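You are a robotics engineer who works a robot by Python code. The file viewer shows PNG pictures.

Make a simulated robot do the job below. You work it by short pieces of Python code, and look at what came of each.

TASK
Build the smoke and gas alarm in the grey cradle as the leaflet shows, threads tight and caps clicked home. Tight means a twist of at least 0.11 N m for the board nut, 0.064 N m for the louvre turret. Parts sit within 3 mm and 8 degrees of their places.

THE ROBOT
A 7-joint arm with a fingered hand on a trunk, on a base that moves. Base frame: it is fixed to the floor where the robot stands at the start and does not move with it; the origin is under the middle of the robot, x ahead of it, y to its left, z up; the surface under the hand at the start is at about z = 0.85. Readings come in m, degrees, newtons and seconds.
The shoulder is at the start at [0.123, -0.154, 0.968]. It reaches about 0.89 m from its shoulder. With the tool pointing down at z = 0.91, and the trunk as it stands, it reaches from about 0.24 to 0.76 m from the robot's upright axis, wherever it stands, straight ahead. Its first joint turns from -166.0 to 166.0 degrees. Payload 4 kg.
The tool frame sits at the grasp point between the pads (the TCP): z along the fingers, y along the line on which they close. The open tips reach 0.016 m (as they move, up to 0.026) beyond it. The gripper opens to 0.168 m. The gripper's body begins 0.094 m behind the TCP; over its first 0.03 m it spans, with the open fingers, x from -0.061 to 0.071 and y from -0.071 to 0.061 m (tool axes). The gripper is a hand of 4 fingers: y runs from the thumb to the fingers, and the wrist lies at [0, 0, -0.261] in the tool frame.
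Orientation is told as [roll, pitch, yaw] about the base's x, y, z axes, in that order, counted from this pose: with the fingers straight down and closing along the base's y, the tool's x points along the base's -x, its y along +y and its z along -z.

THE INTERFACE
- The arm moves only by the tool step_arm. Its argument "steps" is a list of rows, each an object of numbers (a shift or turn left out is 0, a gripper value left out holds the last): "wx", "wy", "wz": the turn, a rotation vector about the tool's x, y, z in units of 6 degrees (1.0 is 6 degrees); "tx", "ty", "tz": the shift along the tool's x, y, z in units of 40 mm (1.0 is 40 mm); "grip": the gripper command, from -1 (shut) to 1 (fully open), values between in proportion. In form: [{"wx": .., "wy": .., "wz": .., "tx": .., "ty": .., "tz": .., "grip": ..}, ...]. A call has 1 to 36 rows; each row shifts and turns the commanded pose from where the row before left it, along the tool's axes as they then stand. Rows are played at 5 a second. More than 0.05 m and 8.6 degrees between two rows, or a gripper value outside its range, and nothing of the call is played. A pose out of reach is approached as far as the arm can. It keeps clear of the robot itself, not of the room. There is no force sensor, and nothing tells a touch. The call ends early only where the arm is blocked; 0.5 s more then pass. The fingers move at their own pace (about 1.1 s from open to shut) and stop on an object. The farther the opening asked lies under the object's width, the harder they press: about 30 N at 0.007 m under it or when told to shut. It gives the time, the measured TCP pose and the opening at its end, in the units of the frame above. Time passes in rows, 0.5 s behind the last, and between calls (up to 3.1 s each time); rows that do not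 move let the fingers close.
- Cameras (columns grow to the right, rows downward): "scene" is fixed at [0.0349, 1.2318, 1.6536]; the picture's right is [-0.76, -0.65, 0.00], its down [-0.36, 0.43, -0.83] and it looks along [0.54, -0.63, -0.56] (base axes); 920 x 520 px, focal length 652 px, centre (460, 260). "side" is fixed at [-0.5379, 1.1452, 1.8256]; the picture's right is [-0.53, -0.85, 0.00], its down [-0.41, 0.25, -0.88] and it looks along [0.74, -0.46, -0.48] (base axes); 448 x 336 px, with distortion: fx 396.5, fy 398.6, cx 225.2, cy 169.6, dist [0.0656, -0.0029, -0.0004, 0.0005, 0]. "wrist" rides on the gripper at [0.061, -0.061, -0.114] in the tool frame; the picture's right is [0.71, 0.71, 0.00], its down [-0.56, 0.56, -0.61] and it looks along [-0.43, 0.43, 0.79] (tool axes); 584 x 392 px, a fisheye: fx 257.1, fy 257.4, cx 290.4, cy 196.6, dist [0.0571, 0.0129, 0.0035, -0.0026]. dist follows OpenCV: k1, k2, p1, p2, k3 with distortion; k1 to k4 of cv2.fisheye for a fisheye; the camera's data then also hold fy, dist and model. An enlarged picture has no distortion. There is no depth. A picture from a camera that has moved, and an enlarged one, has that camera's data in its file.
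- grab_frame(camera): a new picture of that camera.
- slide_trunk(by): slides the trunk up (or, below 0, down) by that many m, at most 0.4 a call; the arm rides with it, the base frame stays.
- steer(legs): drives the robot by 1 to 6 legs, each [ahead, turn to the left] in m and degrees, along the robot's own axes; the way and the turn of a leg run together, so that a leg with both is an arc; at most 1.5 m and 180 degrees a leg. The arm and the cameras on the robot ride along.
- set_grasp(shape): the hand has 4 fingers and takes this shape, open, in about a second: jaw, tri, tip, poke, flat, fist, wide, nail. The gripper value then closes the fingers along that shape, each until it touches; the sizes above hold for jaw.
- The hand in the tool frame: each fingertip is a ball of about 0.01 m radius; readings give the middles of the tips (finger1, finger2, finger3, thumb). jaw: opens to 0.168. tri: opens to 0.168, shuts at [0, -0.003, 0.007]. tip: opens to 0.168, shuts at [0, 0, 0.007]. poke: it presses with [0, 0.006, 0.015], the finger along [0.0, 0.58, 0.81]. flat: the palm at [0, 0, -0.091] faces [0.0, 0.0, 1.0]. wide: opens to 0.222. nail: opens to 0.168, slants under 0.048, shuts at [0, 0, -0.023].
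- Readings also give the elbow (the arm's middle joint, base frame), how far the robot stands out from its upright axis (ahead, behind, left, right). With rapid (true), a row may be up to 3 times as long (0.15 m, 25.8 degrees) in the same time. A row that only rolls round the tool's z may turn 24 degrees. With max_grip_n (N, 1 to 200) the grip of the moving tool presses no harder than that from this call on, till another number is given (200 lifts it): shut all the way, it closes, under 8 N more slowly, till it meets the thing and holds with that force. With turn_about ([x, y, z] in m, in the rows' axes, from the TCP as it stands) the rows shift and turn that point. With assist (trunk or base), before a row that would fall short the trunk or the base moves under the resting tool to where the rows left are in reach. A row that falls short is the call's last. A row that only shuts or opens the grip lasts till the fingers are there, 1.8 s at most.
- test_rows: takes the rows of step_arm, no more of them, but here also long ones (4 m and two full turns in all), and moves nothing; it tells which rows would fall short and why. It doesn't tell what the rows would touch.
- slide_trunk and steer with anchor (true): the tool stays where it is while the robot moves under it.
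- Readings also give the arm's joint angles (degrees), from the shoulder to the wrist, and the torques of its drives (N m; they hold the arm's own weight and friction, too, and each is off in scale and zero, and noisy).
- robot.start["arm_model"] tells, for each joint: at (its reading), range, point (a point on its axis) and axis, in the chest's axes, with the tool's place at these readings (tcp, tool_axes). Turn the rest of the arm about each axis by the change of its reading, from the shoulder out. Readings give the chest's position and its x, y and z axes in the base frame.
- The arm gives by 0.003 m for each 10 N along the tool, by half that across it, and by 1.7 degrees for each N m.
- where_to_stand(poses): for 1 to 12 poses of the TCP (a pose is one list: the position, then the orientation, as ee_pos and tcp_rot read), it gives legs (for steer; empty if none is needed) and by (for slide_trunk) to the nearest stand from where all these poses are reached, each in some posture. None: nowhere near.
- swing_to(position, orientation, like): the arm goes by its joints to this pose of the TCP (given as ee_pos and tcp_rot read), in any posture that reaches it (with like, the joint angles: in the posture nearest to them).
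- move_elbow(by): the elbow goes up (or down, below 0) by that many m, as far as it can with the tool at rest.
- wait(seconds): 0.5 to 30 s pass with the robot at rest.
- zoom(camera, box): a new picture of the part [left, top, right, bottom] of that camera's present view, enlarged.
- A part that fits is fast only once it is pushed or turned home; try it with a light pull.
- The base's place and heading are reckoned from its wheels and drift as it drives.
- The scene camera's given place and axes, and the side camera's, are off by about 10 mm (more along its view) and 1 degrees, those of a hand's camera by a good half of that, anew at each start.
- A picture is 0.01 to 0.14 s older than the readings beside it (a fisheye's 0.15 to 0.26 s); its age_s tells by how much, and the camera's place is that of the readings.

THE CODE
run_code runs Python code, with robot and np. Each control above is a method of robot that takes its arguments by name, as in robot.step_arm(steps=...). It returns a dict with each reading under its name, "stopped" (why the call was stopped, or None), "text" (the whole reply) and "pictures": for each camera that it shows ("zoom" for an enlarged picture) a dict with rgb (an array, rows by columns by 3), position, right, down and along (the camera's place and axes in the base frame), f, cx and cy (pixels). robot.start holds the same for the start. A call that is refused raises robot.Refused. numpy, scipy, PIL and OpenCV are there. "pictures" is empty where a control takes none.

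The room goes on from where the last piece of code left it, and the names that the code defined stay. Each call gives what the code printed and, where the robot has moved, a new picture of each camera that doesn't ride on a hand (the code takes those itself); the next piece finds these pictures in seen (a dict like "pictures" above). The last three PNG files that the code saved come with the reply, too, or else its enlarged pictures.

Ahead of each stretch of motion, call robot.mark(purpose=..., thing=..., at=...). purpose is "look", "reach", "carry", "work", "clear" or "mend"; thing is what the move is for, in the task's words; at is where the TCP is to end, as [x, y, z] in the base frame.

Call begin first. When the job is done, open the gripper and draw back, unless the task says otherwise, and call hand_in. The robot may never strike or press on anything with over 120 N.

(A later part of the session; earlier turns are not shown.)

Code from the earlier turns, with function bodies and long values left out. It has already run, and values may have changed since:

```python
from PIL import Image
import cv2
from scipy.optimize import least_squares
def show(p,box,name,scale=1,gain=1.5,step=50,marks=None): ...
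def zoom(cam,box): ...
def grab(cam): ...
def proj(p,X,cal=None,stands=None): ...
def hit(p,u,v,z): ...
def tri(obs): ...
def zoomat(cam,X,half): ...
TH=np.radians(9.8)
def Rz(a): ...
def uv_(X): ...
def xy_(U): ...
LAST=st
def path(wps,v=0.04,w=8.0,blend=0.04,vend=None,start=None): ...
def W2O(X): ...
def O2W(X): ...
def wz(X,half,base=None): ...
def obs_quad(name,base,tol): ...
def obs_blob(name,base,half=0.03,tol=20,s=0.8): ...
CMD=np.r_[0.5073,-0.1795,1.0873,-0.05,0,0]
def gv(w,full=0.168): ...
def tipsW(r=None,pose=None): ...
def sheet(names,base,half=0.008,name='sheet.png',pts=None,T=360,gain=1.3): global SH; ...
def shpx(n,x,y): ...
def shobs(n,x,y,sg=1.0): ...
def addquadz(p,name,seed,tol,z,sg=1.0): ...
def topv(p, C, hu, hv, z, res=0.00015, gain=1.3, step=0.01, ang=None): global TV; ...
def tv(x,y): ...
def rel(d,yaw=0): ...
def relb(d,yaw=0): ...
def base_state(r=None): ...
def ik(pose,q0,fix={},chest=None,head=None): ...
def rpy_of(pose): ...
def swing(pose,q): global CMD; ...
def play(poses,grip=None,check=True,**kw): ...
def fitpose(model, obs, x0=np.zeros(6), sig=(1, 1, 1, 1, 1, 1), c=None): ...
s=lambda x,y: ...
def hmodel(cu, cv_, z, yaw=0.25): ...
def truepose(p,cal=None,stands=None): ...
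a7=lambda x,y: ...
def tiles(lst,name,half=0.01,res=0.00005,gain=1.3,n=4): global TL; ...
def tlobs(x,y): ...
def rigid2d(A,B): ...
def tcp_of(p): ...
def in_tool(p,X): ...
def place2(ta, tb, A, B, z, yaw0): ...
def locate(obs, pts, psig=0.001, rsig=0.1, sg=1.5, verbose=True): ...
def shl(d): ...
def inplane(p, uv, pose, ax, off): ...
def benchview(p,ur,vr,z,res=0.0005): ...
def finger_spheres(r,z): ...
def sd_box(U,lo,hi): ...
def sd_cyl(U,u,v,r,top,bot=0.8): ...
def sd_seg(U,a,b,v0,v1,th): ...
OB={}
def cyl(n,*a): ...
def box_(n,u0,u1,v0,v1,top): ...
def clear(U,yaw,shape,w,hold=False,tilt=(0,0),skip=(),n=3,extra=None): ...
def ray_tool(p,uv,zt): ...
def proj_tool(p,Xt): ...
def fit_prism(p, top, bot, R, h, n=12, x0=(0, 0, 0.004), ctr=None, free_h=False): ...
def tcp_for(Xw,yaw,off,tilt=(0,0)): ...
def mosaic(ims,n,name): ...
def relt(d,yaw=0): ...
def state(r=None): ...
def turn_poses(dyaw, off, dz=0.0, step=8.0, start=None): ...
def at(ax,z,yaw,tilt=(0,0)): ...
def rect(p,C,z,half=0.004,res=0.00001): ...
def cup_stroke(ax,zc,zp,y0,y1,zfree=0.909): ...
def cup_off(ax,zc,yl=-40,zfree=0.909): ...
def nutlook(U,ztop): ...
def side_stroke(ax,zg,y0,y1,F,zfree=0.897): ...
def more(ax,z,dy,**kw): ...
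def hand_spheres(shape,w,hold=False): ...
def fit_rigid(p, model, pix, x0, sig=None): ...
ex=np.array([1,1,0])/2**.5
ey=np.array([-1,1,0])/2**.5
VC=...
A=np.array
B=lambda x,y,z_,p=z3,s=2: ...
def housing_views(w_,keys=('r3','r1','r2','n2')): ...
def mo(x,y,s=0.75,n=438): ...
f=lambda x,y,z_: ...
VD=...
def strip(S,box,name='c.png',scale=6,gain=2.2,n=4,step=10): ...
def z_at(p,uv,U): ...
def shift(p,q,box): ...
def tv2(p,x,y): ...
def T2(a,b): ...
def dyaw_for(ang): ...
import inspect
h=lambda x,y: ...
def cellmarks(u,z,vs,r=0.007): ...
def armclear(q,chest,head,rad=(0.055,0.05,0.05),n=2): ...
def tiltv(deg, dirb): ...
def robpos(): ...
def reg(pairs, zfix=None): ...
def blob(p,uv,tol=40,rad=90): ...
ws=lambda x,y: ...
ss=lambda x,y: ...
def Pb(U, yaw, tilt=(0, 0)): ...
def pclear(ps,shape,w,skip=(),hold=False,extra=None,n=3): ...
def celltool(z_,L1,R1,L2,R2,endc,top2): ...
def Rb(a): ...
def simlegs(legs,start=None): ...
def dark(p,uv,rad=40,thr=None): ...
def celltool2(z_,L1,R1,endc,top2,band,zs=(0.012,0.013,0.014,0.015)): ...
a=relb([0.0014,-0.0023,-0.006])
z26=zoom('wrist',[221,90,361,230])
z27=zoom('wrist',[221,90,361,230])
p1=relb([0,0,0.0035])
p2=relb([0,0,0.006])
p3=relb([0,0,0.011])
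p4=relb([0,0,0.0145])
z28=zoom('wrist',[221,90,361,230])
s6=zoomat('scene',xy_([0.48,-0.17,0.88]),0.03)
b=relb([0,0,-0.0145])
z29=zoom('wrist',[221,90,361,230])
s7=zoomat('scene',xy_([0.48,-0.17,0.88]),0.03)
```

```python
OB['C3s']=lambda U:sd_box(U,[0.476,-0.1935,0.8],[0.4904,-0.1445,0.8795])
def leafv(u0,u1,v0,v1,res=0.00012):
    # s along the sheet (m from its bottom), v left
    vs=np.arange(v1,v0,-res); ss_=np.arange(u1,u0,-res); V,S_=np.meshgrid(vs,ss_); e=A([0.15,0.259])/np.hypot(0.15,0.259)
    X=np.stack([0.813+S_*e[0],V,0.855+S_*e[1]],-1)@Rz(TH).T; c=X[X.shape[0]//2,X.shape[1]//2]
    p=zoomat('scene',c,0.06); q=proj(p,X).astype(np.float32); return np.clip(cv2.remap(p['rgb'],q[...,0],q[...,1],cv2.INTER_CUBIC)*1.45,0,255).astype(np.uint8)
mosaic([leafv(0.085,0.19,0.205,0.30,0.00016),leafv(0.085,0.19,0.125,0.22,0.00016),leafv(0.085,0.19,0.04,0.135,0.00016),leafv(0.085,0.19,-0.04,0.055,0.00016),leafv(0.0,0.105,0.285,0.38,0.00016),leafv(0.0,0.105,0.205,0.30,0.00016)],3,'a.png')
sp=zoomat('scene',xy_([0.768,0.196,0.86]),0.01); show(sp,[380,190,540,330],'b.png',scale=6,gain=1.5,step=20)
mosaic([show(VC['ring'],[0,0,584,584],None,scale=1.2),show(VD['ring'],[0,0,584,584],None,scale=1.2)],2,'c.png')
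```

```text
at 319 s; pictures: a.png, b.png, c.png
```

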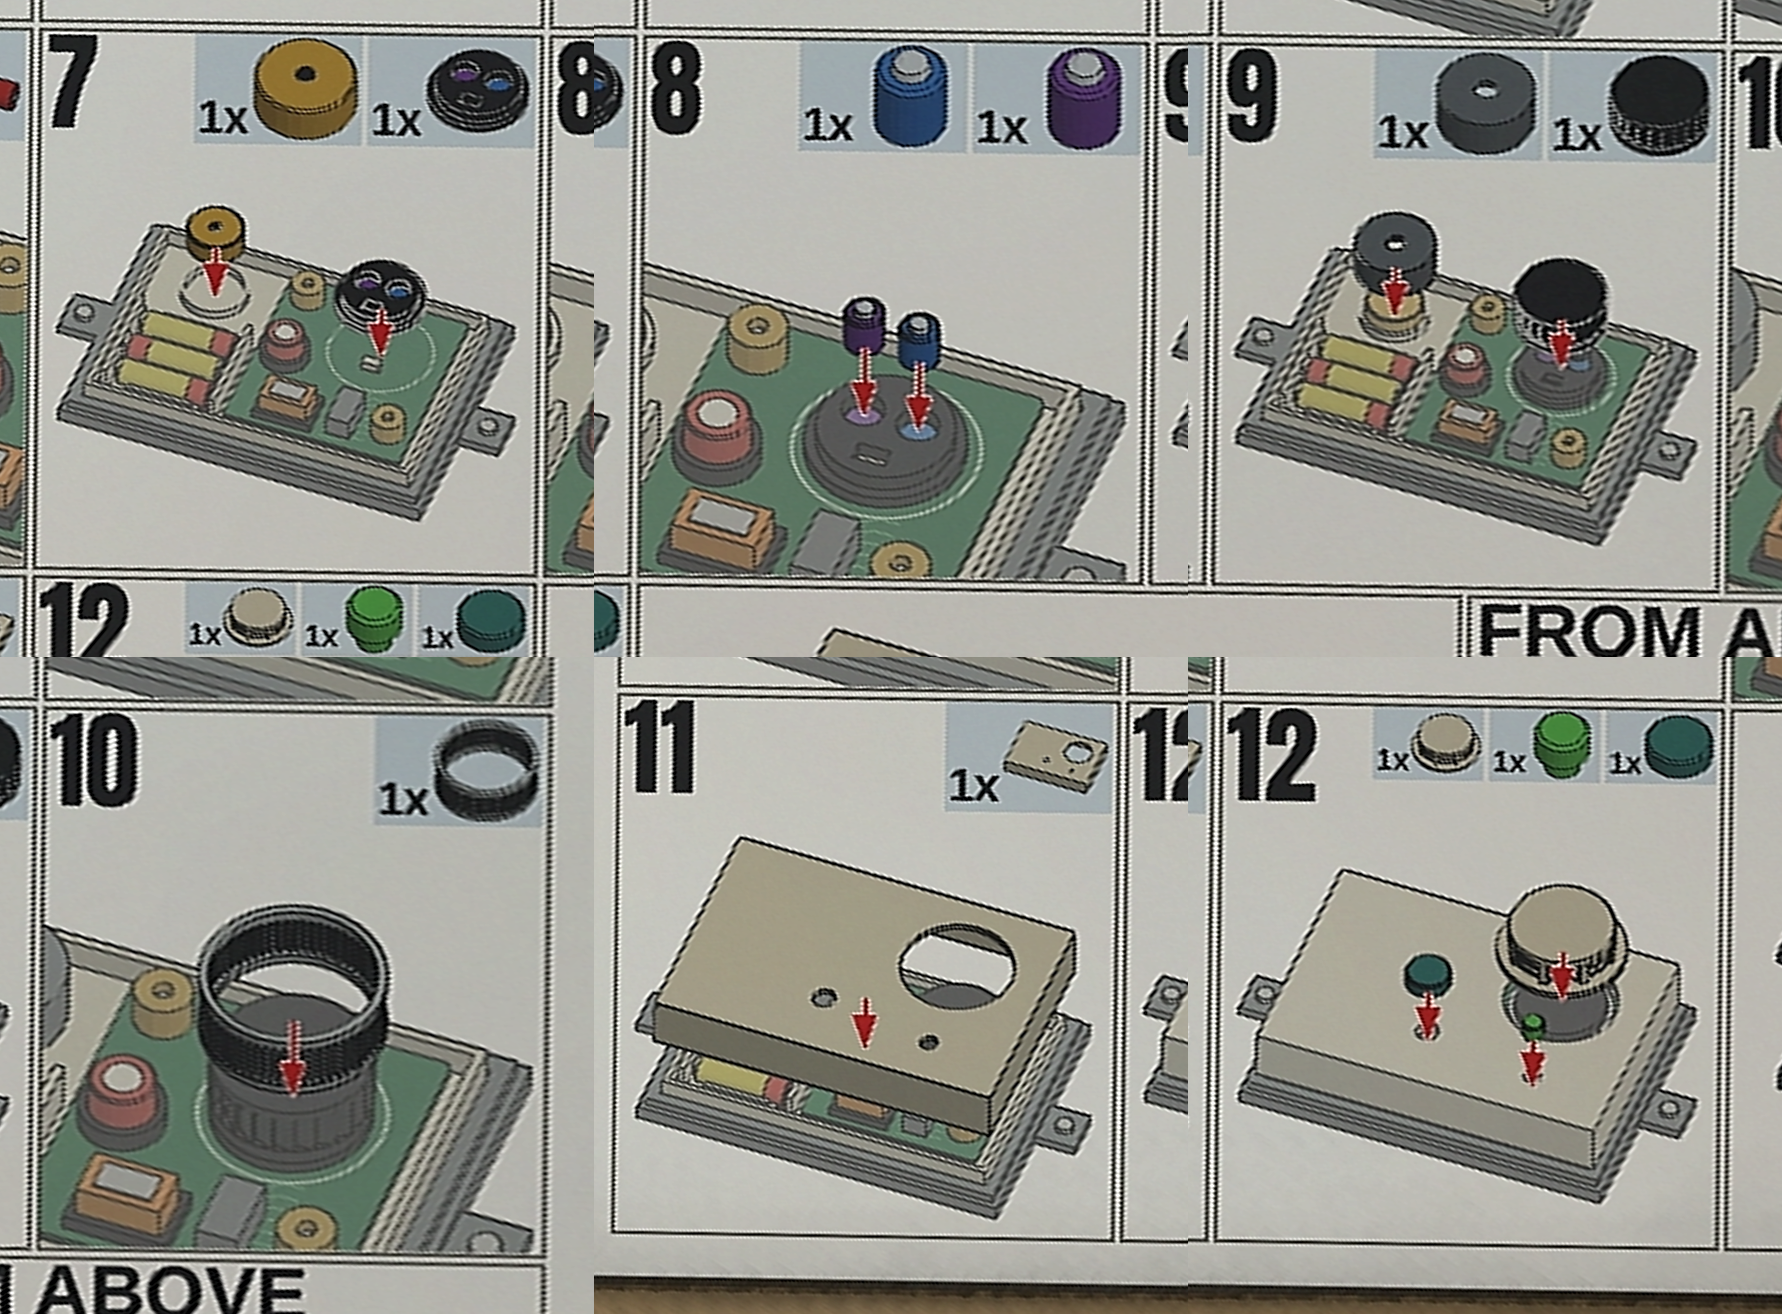

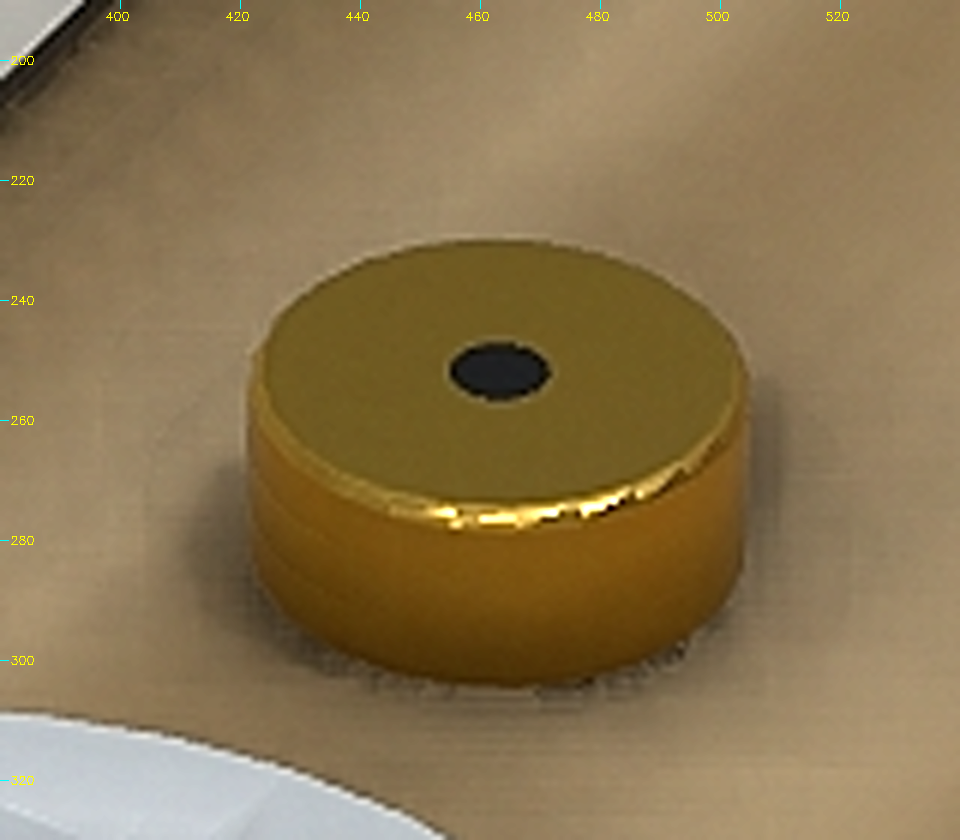

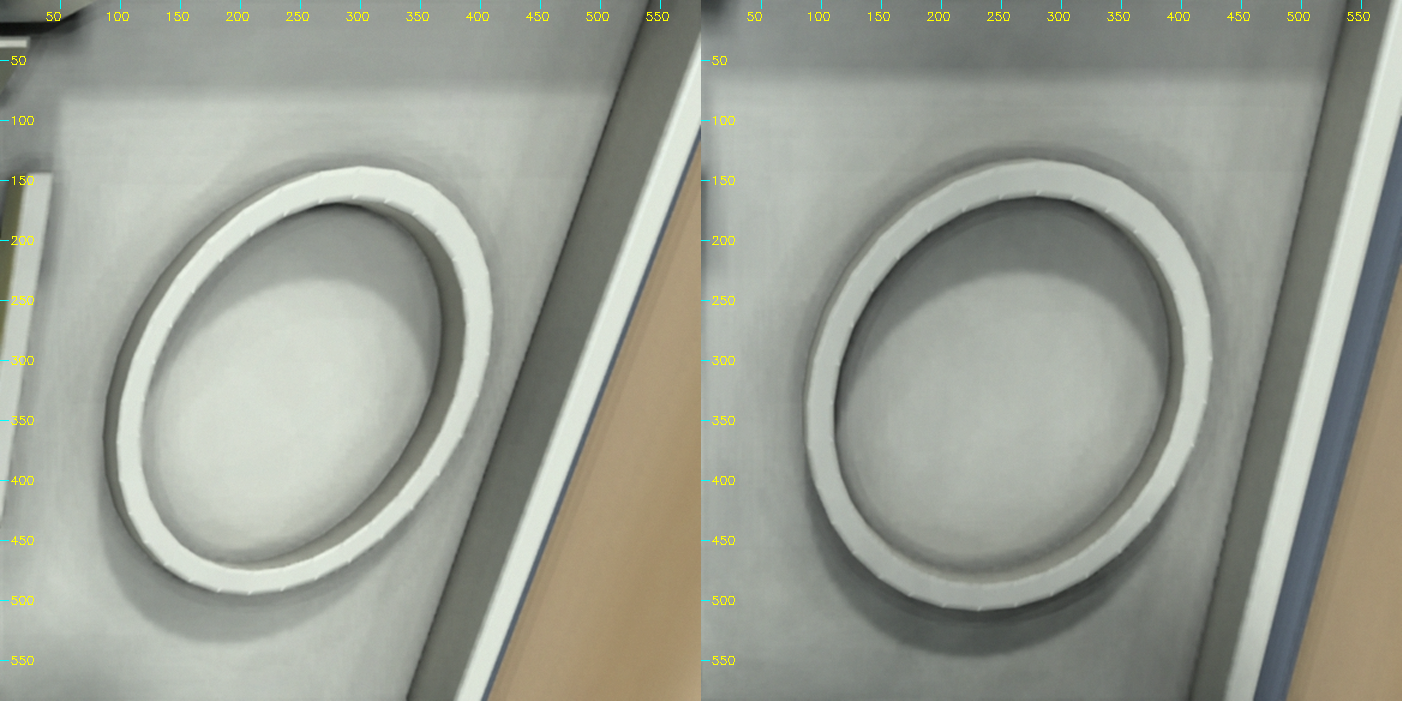

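```python
from scipy.ndimage import map_coordinates, gaussian_filter1d
def circ(U,r,n=48,a0=0,a1=360):
    t=np.radians(np.linspace(a0,a1,n,endpoint=(a1-a0)<360)); return A([xy_([U[0]+r*np.cos(x),U[1]+r*np.sin(x),U[2]]) for x in t])
def fitcirc(p,U,r,arcs=((0,360),),sign=0,search=0.001,fixr=False,it=3,chan=None,verbose=True,name=None):
    U=A(U,float); g=p['rgb'].astype(float); g=g.mean(2) if chan is None else g@A(chan,float)
    T=np.concatenate([np.radians(np.arange(a,b,3.)) for a,b in arcs]); D=np.stack([np.cos(T),np.sin(T),0*T],1)
    for k in range(it):
        s=np.linspace(-search,search,61)*(1 if k==0 else 0.6)
        X=(U+D[:,None,:]*(r+s)[None,:,None]); q=proj(p,X@Rz(TH).T); I=map_coordinates(g,[q[...,1],q[...,0]],order=1,mode='nearest')
        G=gaussian_filter1d(I,1.5,axis=1,order=1); G=np.abs(G) if sign==0 else G*sign; j=G[:,3:-3].argmax(1)+3; E=X[np.arange(len(T)),j,:2]; wt=G[np.arange(len(T)),j]; ok=wt>0.25*np.median(wt)
        f=lambda x:(np.linalg.norm(E[ok]-x[:2],axis=1)-(r if fixr else x[2]))*1000
        so=least_squares(f,np.r_[U[:2],r],loss='cauchy',f_scale=0.08,x_scale=1e-3); U[:2]=so.x[:2]; r=r if fixr else so.x[2]
    if verbose: print('c',U.round(5),'D mm',round(r*2000,2),'med res',np.median(np.abs(so.fun)).round(3),'inl',(np.abs(so.fun)<0.15).mean().round(2))
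    if name: show(p,[0,0,2000,2000],name,scale=1.5,marks=proj(p,circ(U,r)))
    return U,r
for V in (VC,VD):
    p=V['ring']
    for z in (0.868,0.870):
        px=(255/1.2*1.2,316) if V is VC else (257,321)
        U0=uv_(hit(p,*px,z)); fitcirc(p,U0,0.0152,sign=1,search=0.0015); fitcirc(p,U0,0.018,sign=-1,search=0.0015)
Up=uv_(hit(sp,463.3,251.8,0.8645)); print(Up); print(np.linalg.norm(hit(sp,421.3,255,0.8635)-hit(sp,505,255,0.8635)), z_at(sp,A([463,304.5]),Up[:2]+0.0145*A([-0.46,0.888])) )
print([ (z,proj(sp,circ([Up[0],Up[1],z],0.0145))[:,1].max().round(1)) for z in (0.850,0.8515,0.853)])
```

```text
c [ 0.54062 -0.16985  0.868  ] D mm 31.25 med res 0.03 inl 0.98
c [ 0.54064 -0.16984  0.868  ] D mm 36.04 med res 0.03 inl 0.98
c [ 0.53973 -0.16969  0.87   ] D mm 30.84 med res 0.031 inl 0.97
c [ 0.53975 -0.16969  0.87   ] D mm 35.57 med res 0.03 inl 0.98
c [ 0.5404  -0.17043  0.868  ] D mm 31.36 med res 0.029 inl 0.93
c [ 0.54039 -0.17047  0.868  ] D mm 36.24 med res 0.027 inl 0.98
c [ 0.53994 -0.1701   0.87   ] D mm 30.95 med res 0.029 inl 0.93
c [ 0.53993 -0.17014  0.87   ] D mm 35.77 med res 0.027 inl 0.98
[0.7679366  0.19574811 0.8645    ]
0.02977012551898621 (np.float64(0.86), array([ -0.6, -18.9]))
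[(0.85, np.float64(308.6)), (0.8515, np.float64(305.2)), (0.853, np.float64(301.8))]
at 319 s; pictures: none, as the robot has not moved
```

```python
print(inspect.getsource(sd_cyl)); 
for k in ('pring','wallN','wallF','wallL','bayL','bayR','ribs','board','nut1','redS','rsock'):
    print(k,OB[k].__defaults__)
def sd_capv(U,u,z,v0,v1,r): return np.hypot(np.hypot(U[:,0]-u,U[:,2]-z),np.maximum(np.maximum(v0-U[:,1],U[:,1]-v1),0))-r
OB['C1']=lambda U:sd_capv(U,0.5011,0.8725,-0.193,-0.147,0.007); OB['C2s']=lambda U:sd_capv(U,0.4654,0.8725,-0.193,-0.147,0.007); OB['C3s']=lambda U:sd_capv(U,0.4833,0.8725,-0.193,-0.147,0.007)
cyl('pring',0.540,-0.170,0.018,0.869)
def minz(U,yaw,shape,w,hold=True,skip=(),m=0.0):
    for z in np.arange(0.92,0.86,-0.0005):
        c=clear([U[0],U[1],z],yaw,shape,w,hold,skip=skip,n=1)[0]
        if c[0]<m: return round(z+0.0005,4),c[1],c[2]
for yaw in range(-35,55,10):
    print(yaw,'jaw',minz([0.54,-0.17],yaw+0.0,'jaw',0.027),minz([0.54,-0.17],yaw+0.0,'jaw',0.037))
for yaw in (-20,-10,0,10,20,30,40):
    print(yaw,'tip',minz([0.54,-0.17],yaw,'tip',0.027),minz([0.54,-0.17],yaw,'tip',0.037))
```

```text
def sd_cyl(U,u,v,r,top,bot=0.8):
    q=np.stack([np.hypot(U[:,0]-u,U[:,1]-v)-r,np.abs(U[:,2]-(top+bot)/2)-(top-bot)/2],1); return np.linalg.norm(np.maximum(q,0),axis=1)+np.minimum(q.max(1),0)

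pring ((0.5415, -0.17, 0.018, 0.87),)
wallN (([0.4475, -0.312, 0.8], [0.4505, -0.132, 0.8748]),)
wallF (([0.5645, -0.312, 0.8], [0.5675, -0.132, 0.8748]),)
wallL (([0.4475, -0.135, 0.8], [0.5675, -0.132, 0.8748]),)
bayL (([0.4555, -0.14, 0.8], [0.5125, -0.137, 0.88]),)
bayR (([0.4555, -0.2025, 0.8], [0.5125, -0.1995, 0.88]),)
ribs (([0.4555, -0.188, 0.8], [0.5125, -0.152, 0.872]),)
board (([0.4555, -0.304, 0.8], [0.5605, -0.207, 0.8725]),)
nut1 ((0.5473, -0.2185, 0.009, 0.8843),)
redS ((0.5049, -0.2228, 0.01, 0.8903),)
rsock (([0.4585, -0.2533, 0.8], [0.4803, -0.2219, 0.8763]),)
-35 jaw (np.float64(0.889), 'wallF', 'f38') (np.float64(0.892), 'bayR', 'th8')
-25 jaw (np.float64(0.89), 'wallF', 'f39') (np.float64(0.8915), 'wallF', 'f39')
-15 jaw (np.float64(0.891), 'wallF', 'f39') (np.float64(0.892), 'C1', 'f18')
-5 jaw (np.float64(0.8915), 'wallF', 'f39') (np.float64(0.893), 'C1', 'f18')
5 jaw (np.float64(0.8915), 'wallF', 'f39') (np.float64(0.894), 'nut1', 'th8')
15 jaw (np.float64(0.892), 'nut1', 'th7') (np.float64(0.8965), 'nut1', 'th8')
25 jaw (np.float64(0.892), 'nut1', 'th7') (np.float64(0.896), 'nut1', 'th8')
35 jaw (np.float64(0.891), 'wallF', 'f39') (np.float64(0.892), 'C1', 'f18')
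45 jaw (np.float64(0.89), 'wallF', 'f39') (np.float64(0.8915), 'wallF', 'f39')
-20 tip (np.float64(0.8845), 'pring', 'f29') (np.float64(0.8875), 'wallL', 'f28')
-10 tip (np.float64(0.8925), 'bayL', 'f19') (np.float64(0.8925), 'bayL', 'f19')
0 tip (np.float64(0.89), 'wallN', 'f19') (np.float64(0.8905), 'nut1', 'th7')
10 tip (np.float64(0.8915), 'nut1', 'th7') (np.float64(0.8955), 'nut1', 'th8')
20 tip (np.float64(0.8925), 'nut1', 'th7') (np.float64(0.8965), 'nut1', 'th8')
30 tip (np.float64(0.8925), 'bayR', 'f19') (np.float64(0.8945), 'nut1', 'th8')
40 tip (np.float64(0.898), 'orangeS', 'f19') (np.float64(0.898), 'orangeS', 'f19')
at 319 s; pictures: none, as the robot has not moved
```

```python
wp=[relb([0,0,0.05]),Pb([0.62,0.0,0.945],54.8),Pb([0.768,0.1957,0.935],54.8),Pb([0.768,0.1957,0.90],54.8)]
ps=path(wp,v=0.035,w=8,blend=0.03); print(len(ps),pclear(ps[3:],'jaw',0.044,n=4),clear([0.768,0.1957,0.873],54.8,'jaw',0.044,skip=('piezo',)))
robot.mark(purpose='reach',thing='brass piezo disc',at=[float(x) for x in Pb([0.768,0.1957,0.873],54.8)[:3]])
r=play(ps,grip=[gv(0.001)]*2+[gv(0.044)]*(len(ps)-2)); state()
w30=grab('wrist'); z30=zoom('wrist',[241,90,341,190]); show(z30,[0,0,584,584],'a.png',scale=1.5)
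s7=zoomat('scene',xy_([0.485,-0.17,0.875]),0.02); show(s7,[330,140,620,360],'b.png',scale=4,gain=1.3)
```

```text
17 [(17.2, 'brk', 'f29', 13), (22.2, 'piezo', 'f19', 13), (22.3, 'L1', 'f37', 13), (34.1, 'L1f', 'f39', 13)] [(-4.6, 'brk', 'f28'), (8.8, 'L1', 'f37'), (12.2, 'L1f', 'f38')]
t 322.4 stopped None ee [0.7283, 0.3156, 0.8997] [-0.1, 0.1, 53.6] w 0.0455 
 q [35.2, -72.8, 38.0, 74.0, 0.4, 68.0, -101.4] tau [0.65, -0.49, -15.72, -5.85, 0.04, -0.11, -0.01] chest [0.1798, 0.0773, 1.0499]
 meas-cmd mm [ 0.4 -0.9 -0.3] deg [-0.23 -0.14 -0.02]
tips [[31.8, -0.2, 7.2], [0.3, 31.5, 5.8], [-30.6, -0.2, 5.7], [-0.3, -32.1, 5.9]]
at 322 s; pictures: scene, side, a.png, b.png
```

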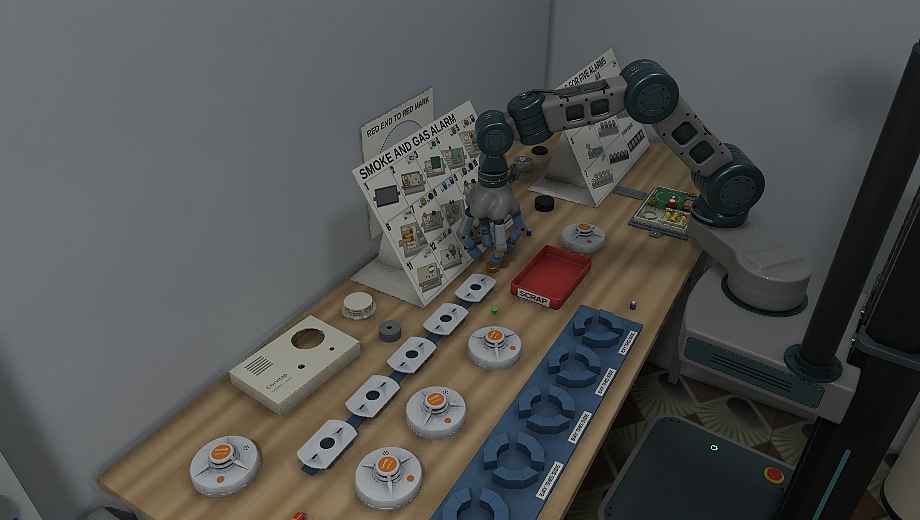

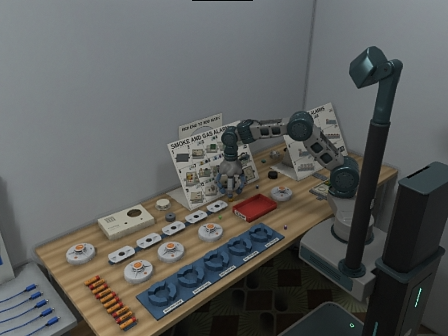

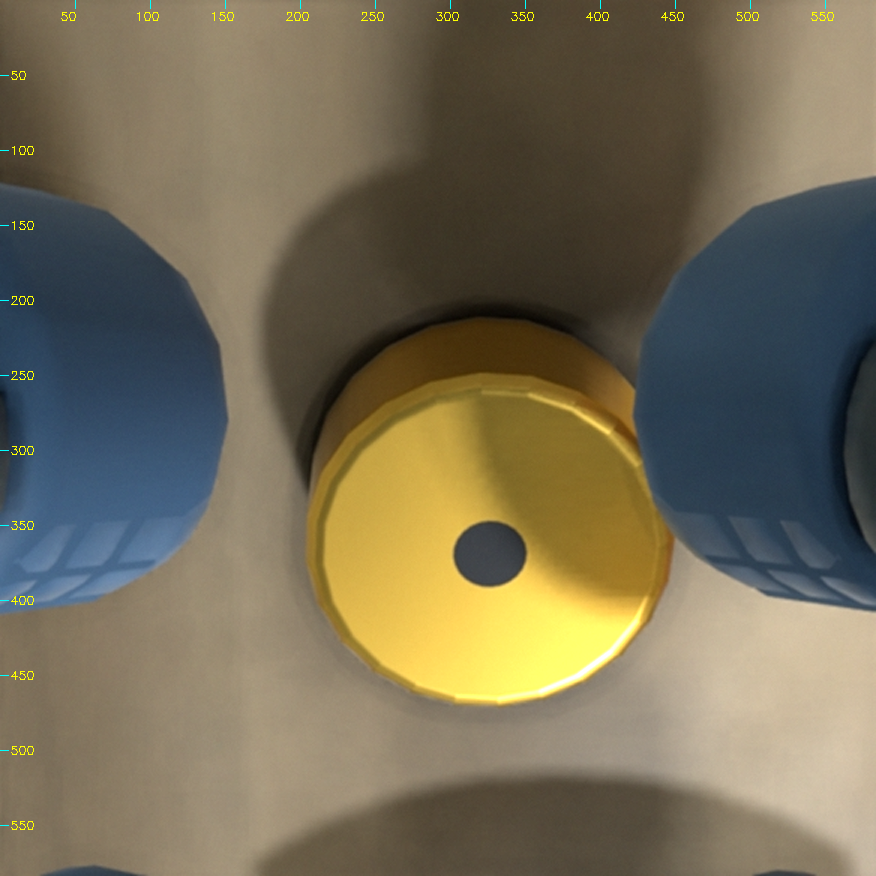

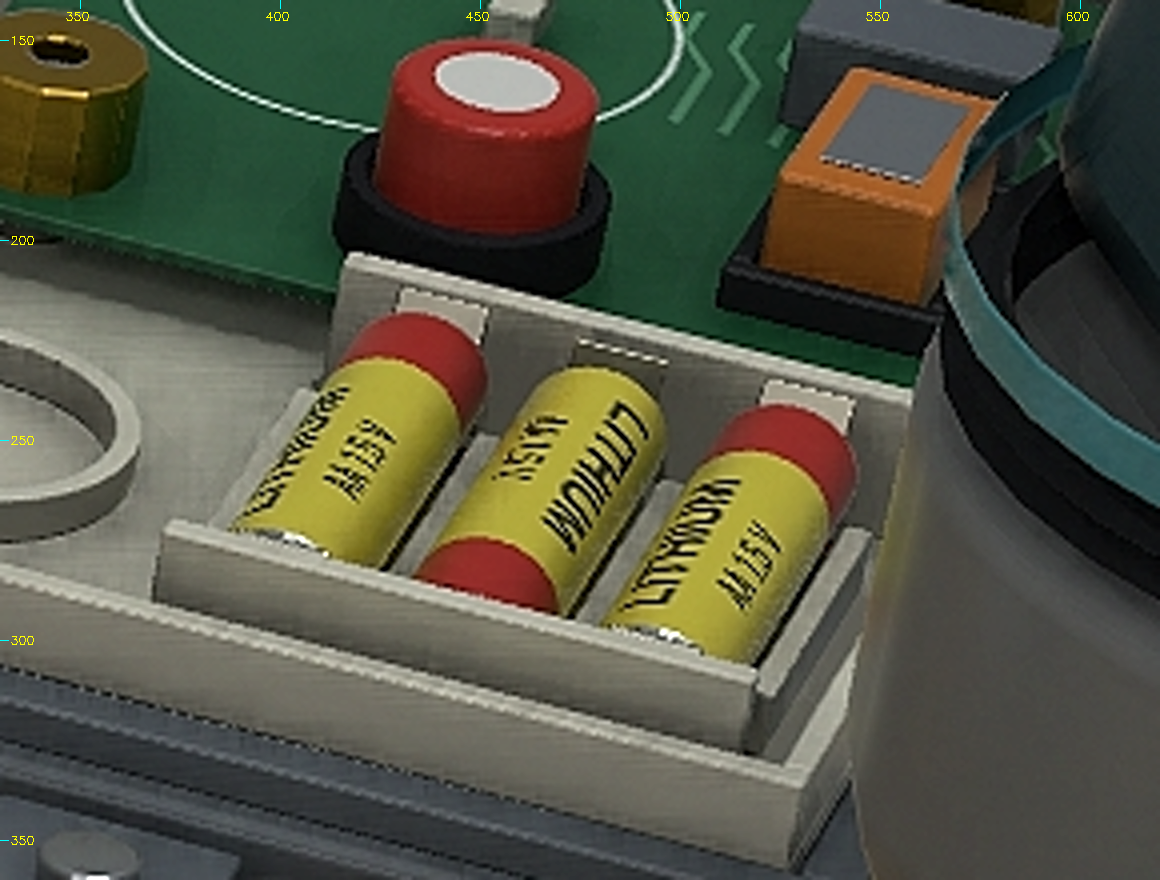

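```python
def toolc(p,U): return (in_tool(p,xy_(U))*1000).round(2)
U0=uv_(hit(z30,326.7,369.3,0.8645)); print(U0)
for z in (0.8625,0.8635,0.8645): U1,r1=fitcirc(z30,[U0[0],U0[1],z],0.015,arcs=((10,170),),sign=-1,search=0.0012); print(toolc(z30,U1))
U2,r2=fitcirc(z30,[U0[0],U0[1],0.8645],0.003,sign=1,search=0.001); print(toolc(z30,U2))
im=topv(w30,[0.765,0.215],0.06,0.06,0.862,res=0.00015); Image.fromarray(im).save('a.png')
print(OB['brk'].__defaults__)
sb=zoomat('scene',xy_([0.76,0.23,0.86]),0.02); show(sb,[250,100,670,400],'b.png',scale=2.5,gain=1.3)
```

```text
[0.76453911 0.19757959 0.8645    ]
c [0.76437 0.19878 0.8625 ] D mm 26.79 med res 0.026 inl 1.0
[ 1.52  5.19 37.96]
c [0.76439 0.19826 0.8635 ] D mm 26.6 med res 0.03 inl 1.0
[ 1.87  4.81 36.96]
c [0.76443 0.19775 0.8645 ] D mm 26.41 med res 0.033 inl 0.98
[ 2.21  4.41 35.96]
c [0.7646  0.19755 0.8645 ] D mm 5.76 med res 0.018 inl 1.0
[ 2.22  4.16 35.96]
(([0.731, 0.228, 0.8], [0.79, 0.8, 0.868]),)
at 322 s; pictures: a.png, b.png
```

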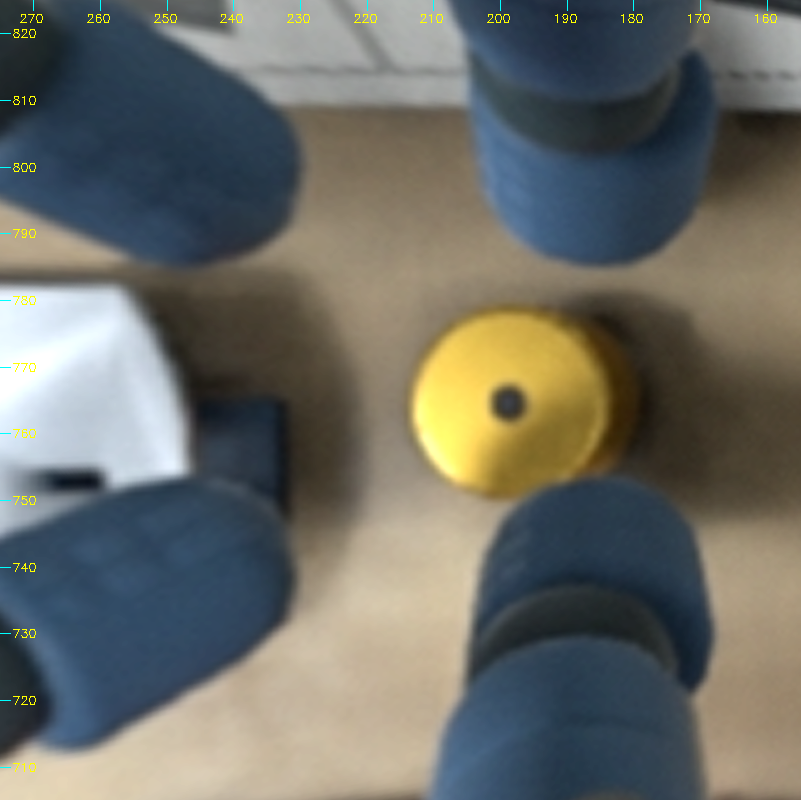

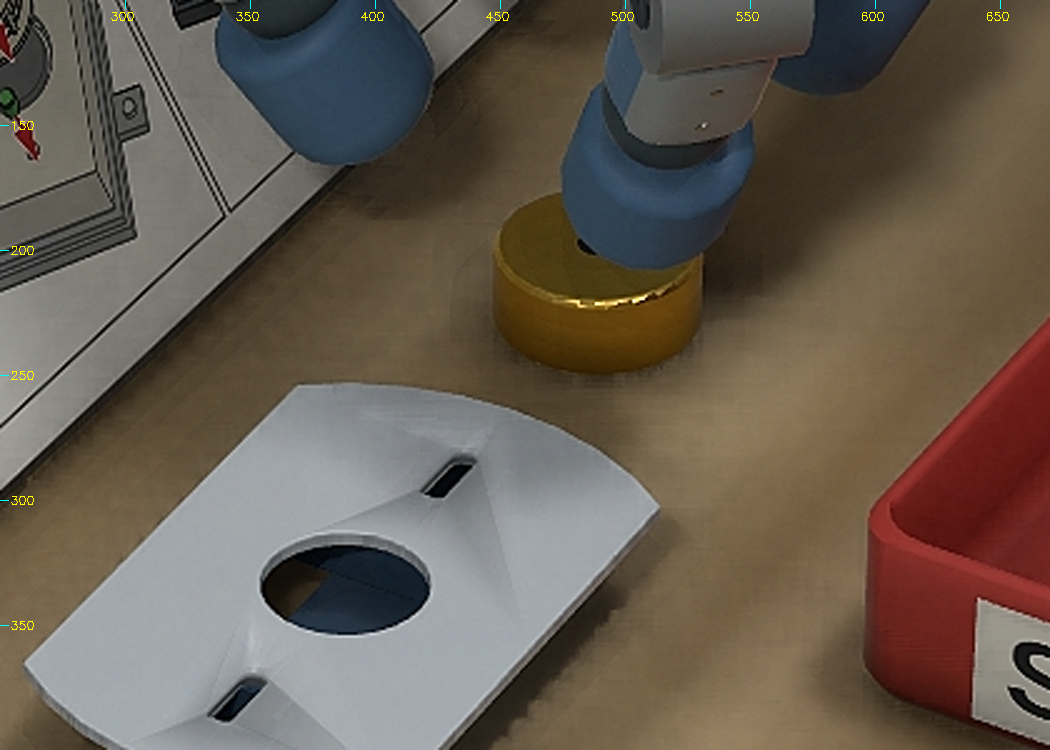

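```python
for zt in (0.035,0.037,0.039,0.041): a=ray_tool(z30,A([306.5,545])/1.5,zt); b=ray_tool(z30,A([673.5,545])/1.5,zt); print(zt,round((b-a)@ex*1000,2),((a+b)*500).round(2))
zb=wz(xy_([0.775,0.25,0.865]),0.02,w30); show(zb,[0,0,584,584],'a.png',scale=1.2)
print(tri([(z30,A([326.7,369.3])),(sp,A([463.3,251.8]))]))
for z in (0.862,0.866,0.870): print(z,uv_(hit(sb,250+298/2.5,100+385/2.5,z)).round(4),uv_(hit(sb,250+658/2.5,100+510/2.5,z)).round(4),uv_(hit(sb,250+500/2.5,100+405/2.5,z)).round(4),'wrist',uv_(hit(w30,*proj(w30,xy_([0.782,0.2565,0.862])),z)).round(4))
```

```text
0.035 28.72 [ 3.12  3.28 35.  ]
0.037 29.1 [ 2.43  4.05 37.  ]
0.039 29.49 [ 1.73  4.83 39.  ]
0.041 29.87 [ 1.04  5.61 41.  ]
(array([0.72006482, 0.3243102 , 0.86575342]), [np.float64(0.2), np.float64(2.27)])
0.862 [0.7895 0.2442 0.862 ] [0.732  0.2452 0.862 ] [0.7627 0.2343 0.862 ] wrist [0.782  0.2565 0.862 ]
0.866 [0.7867 0.249  0.866 ] [0.7295 0.2501 0.866 ] [0.76   0.2392 0.866 ] wrist [0.7816 0.2529 0.866 ]
0.87 [0.7839 0.2539 0.87  ] [0.727  0.2549 0.87  ] [0.7574 0.2441 0.87  ] wrist [0.7813 0.2493 0.87  ]
at 322 s; pictures: a.png
```

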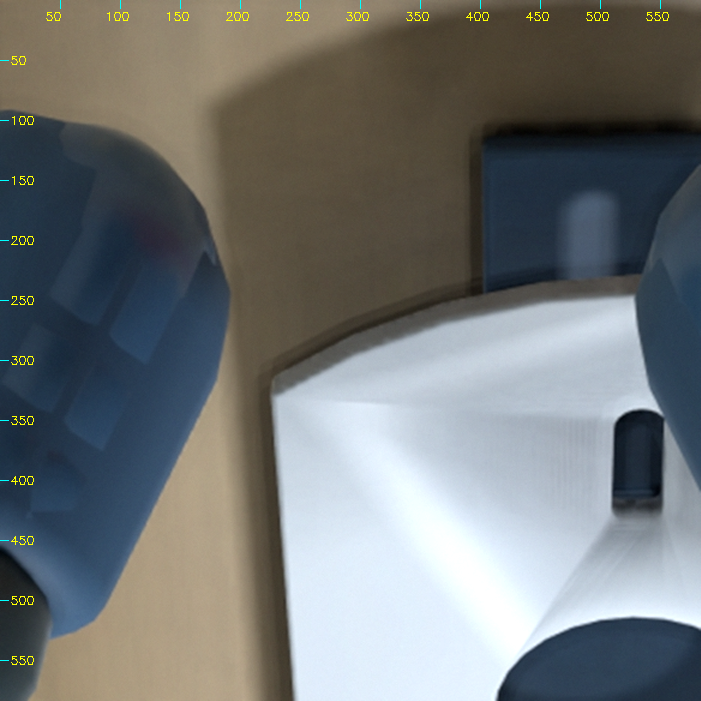

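```python
a=relt([0.0023,0.0041,0.014]); g=relt([0.0023,0.0041,0.0274])
r=play(path([a,g],v=0.008,blend=0.005),grip=gv(0.037)); state()
z31=zoom('wrist',[241,110,341,210]); print('top in tool',[(zt,(ray_tool(z31,dark(z31,[292,300],120,90),zt)*1000).round(2)) for zt in (0.008,0.009)])
show(z31,[0,0,584,584],'a.png',scale=1.5)
```

```text
t 323.9 stopped None ee [0.7234, 0.3168, 0.8714] [-0.1, 0.1, 53.6] w 0.0368 
 q [36.1, -74.3, 39.9, 76.6, 0.3, 63.6, -100.7] tau [0.43, -0.14, -15.58, -5.56, -0.07, -0.11, -0.02] chest [0.1798, 0.0774, 1.0499]
 meas-cmd mm [ 0.2 -0.3 -1.2] deg [-0.23 -0.14 -0.02]
tips [[28.3, 0.3, 5.6], [0.1, 27.1, 7.4], [-27.4, -0.6, 6.3], [-0.4, -28.4, 6.8]]
top in tool [(0.008, array([ 9.52, -8.95,  8.  ])), (0.009, array([ 9.15, -8.58,  9.  ]))]
at 324 s; pictures: scene, side, a.png
```

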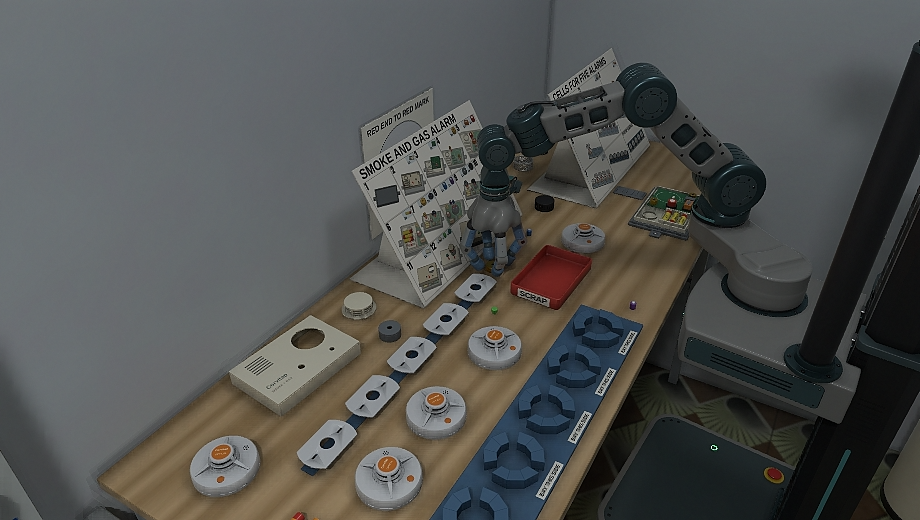

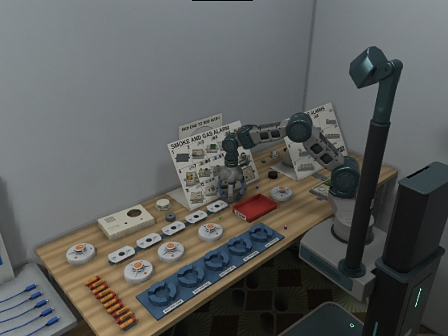

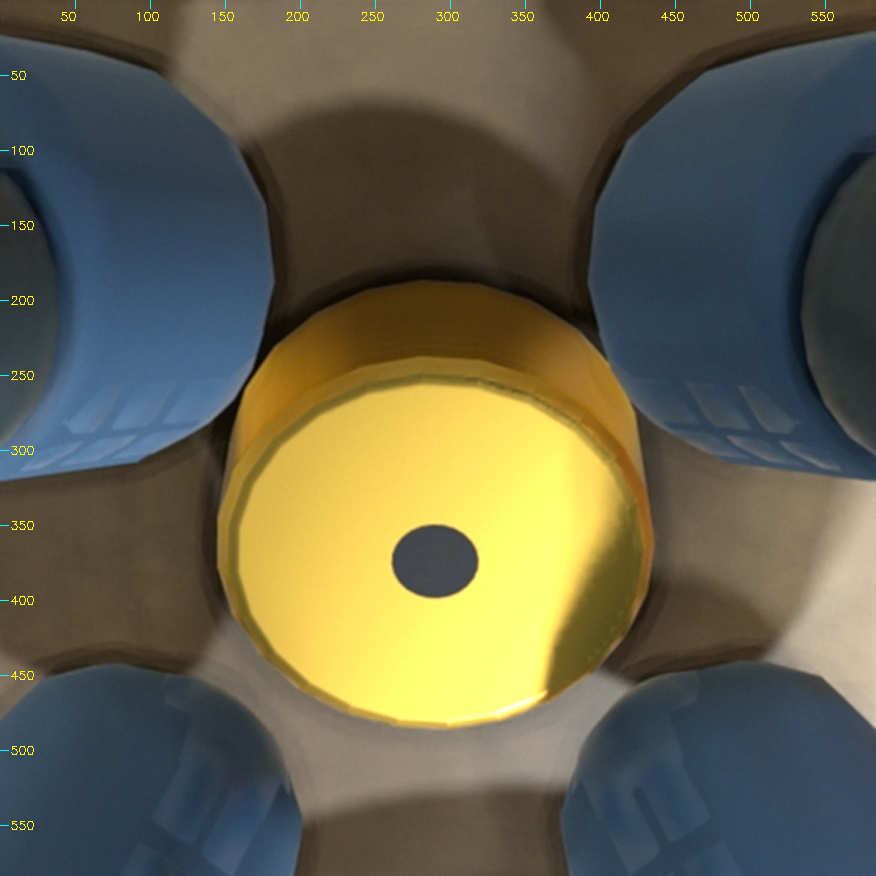

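```python
g=relt([0,0,-0.0005])
r=play([g,g],grip=[-1,-1],max_grip_n=7); state()
robot.mark(purpose='carry',thing='brass piezo disc',at=[float(x) for x in W2O(xy_([0.54,-0.17,0.889]))])
r=play(path([relb([0,0,0.018])],v=0.007)); state()
z32=zoom('wrist',[241,110,341,210]); show(z32,[0,0,584,584],'a.png',scale=1.5)
sb=zoomat('scene',xy_([0.768,0.196,0.88]),0.02); show(sb,[300,130,620,400],'b.png',scale=3,gain=1.3)
```

```text
t 325.5 stopped None ee [0.7224, 0.3176, 0.8765] [-0.2, -0.1, 53.6] w 0.0217 
 q [36.0, -74.2, 39.5, 76.4, 0.3, 63.9, -100.7] tau [0.24, 0.0, -12.7, -4.05, -0.06, -0.03, 0.01] chest [0.1793, 0.0772, 1.0499]
 meas-cmd mm [-0.8  0.5  3.4] deg [-0.23 -0.04 -0.22]
tips [[15.3, -0.8, 4.4], [-0.3, 14.8, 3.7], [-15.9, 0.2, 4.1], [-0.2, -14.8, 3.6]]
t 326.9 stopped None ee [0.7243, 0.3162, 0.8904] [-0.1, 0.0, 53.6] w 0.0214 
 q [35.4, -73.6, 38.0, 75.9, 0.3, 66.0, -100.8] tau [0.01, -0.21, -15.33, -5.86, -0.02, 0.07, 0.03] chest [0.1797, 0.0774, 1.0499]
 meas-cmd mm [ 1.1 -0.9 -0.7] deg [-0.23 -0.06 -0.08]
tips [[15.3, -0.8, 4.4], [-0.3, 14.8, 3.7], [-15.9, 0.2, 4.1], [-0.2, -14.8, 3.6]]
at 327 s; pictures: scene, side, a.png, b.png
```

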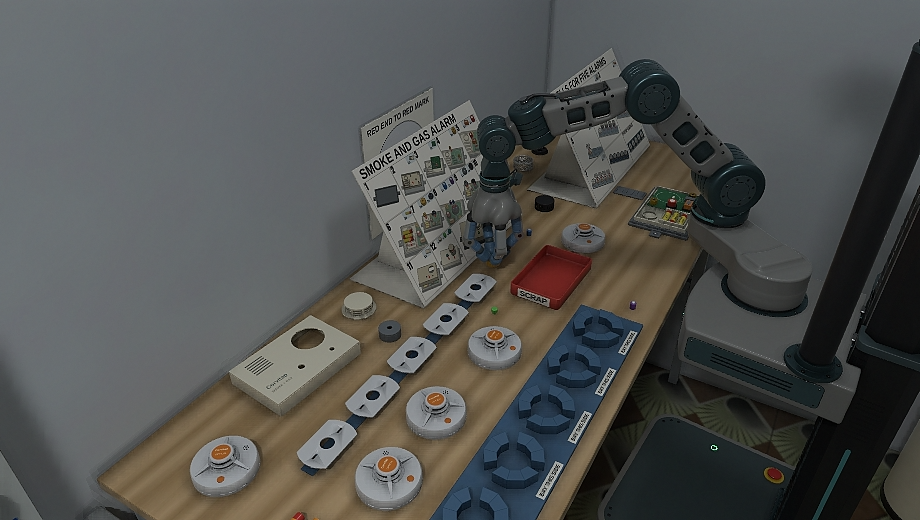

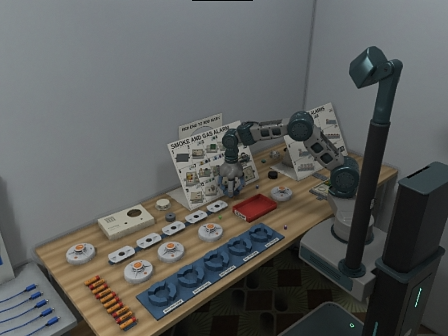

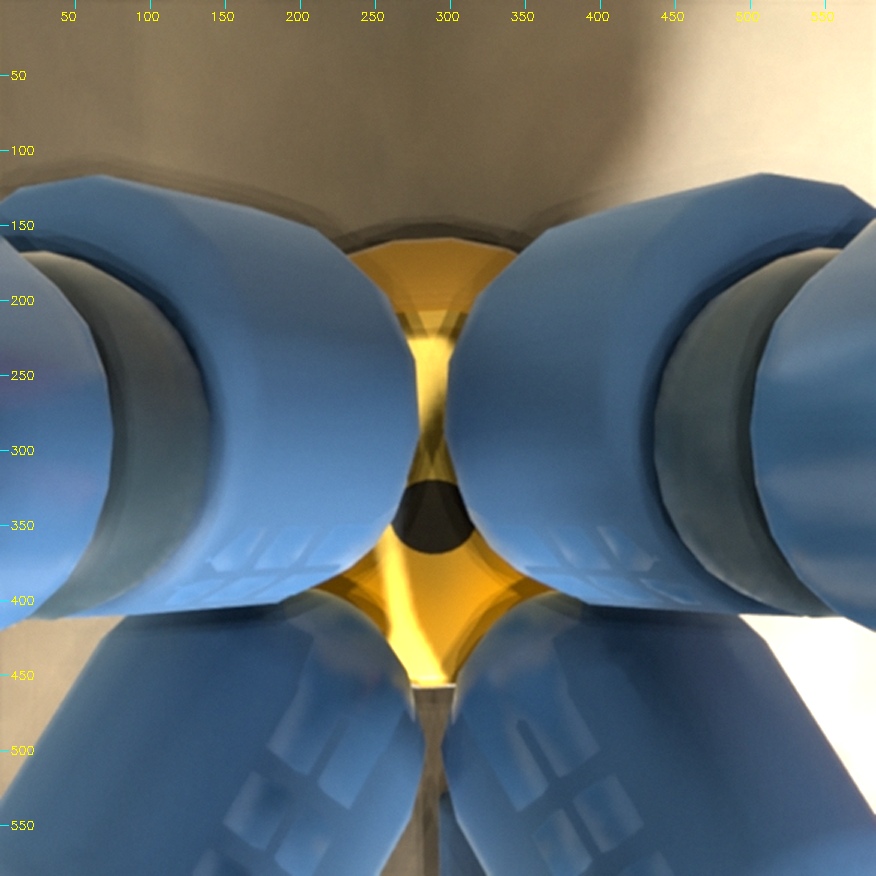

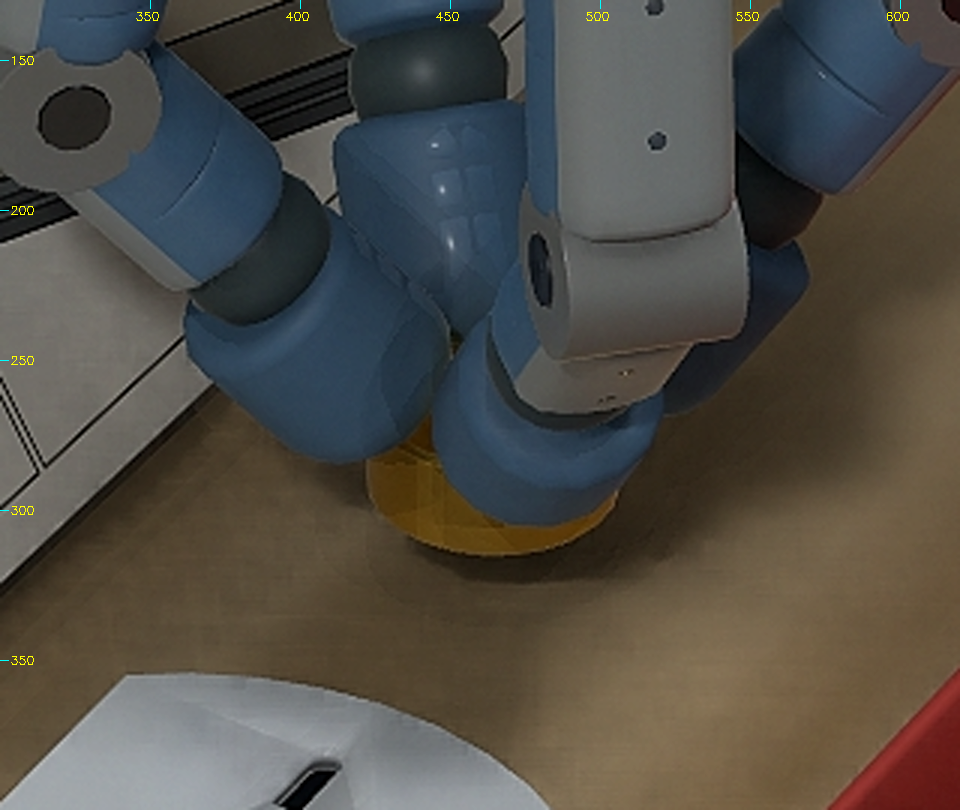

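```python
for zt in (0.0074,0.010,0.0125,0.015,0.0257): print(zt,proj_tool(z32,[0,0,zt]).round(1)*1.5, proj_tool(z32,A([0,0,zt+0.013])-ey*0.0145).round(1)*1.5)
print('z31',proj_tool(z31,[0,0,0.0074]).round(1)*1.5,proj_tool(z31,A([0,0,0.0204])-ey*0.0145).round(1)*1.5)
for z in (0.8515,0.860,0.865): print(z,(proj(sb,circ([0.768,0.1957,z],0.0145))[:,1].max()-130)*3)
print(LAST['text'])
sd=zoomat('side',xy_([0.768,0.196,0.88]),0.02); show(sd,[100,70,350,270],'a.png',scale=4,gain=1.4)
show(sb,[390,220,540,340],'b.png',scale=7,gain=2.0,step=20)
```

```text
0.0074 [432.   559.95] [431.4  273.15]
0.01 [432.   539.25] [431.4 256.5]
0.0125 [432.   519.75] [431.4  241.05]
0.015 [432.   500.85] [431.4  226.05]
0.0257 [432.  425.4] [431.4  165.75]
z31 [432.   559.95] [431.4  273.15]
0.8515 664.906521258325
0.86 606.1265780556712
0.865 571.3594020781048
time_s: 326.9
ee_pos: [0.7243, 0.3162, 0.8904]
tcp_rot: [-0.1, 0.0, 53.6]
grip_width: 0.0214
shape: tri
fingertips: [[0.0153, -0.0008, 0.0044], [-0.0003, 0.0148, 0.0037], [-0.0159, 0.0002, 0.0041], [-0.0002, -0.0148, 0.0036]]
joint angles: [35.4, -73.6, 38.0, 75.9, 0.3, 66.0, -100.8]
joint torques: [0.01, -0.21, -15.33, -5.86, -0.02, 0.07, 0.03]
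elbow: [0.5207, 0.1284, 1.2346]
joints allow a turn about the tool's z of: [270.0, -70.0]
trunk travel left (down, up): [-0.532, 0.058]
robot x, y, heading: [0.1796, 0.0756, 5.1]
stands out: [0.622, 0.255, 0.267, 0.267]
chest position: [0.1797, 0.0774, 1.0499]
chest axes: [[0.9964, 0.0852, 0.0], [-0.0852, 0.9964, -0.0001], [0.0, 0.0001, 1.0]]
at 327 s; pictures: a.png, b.png
```

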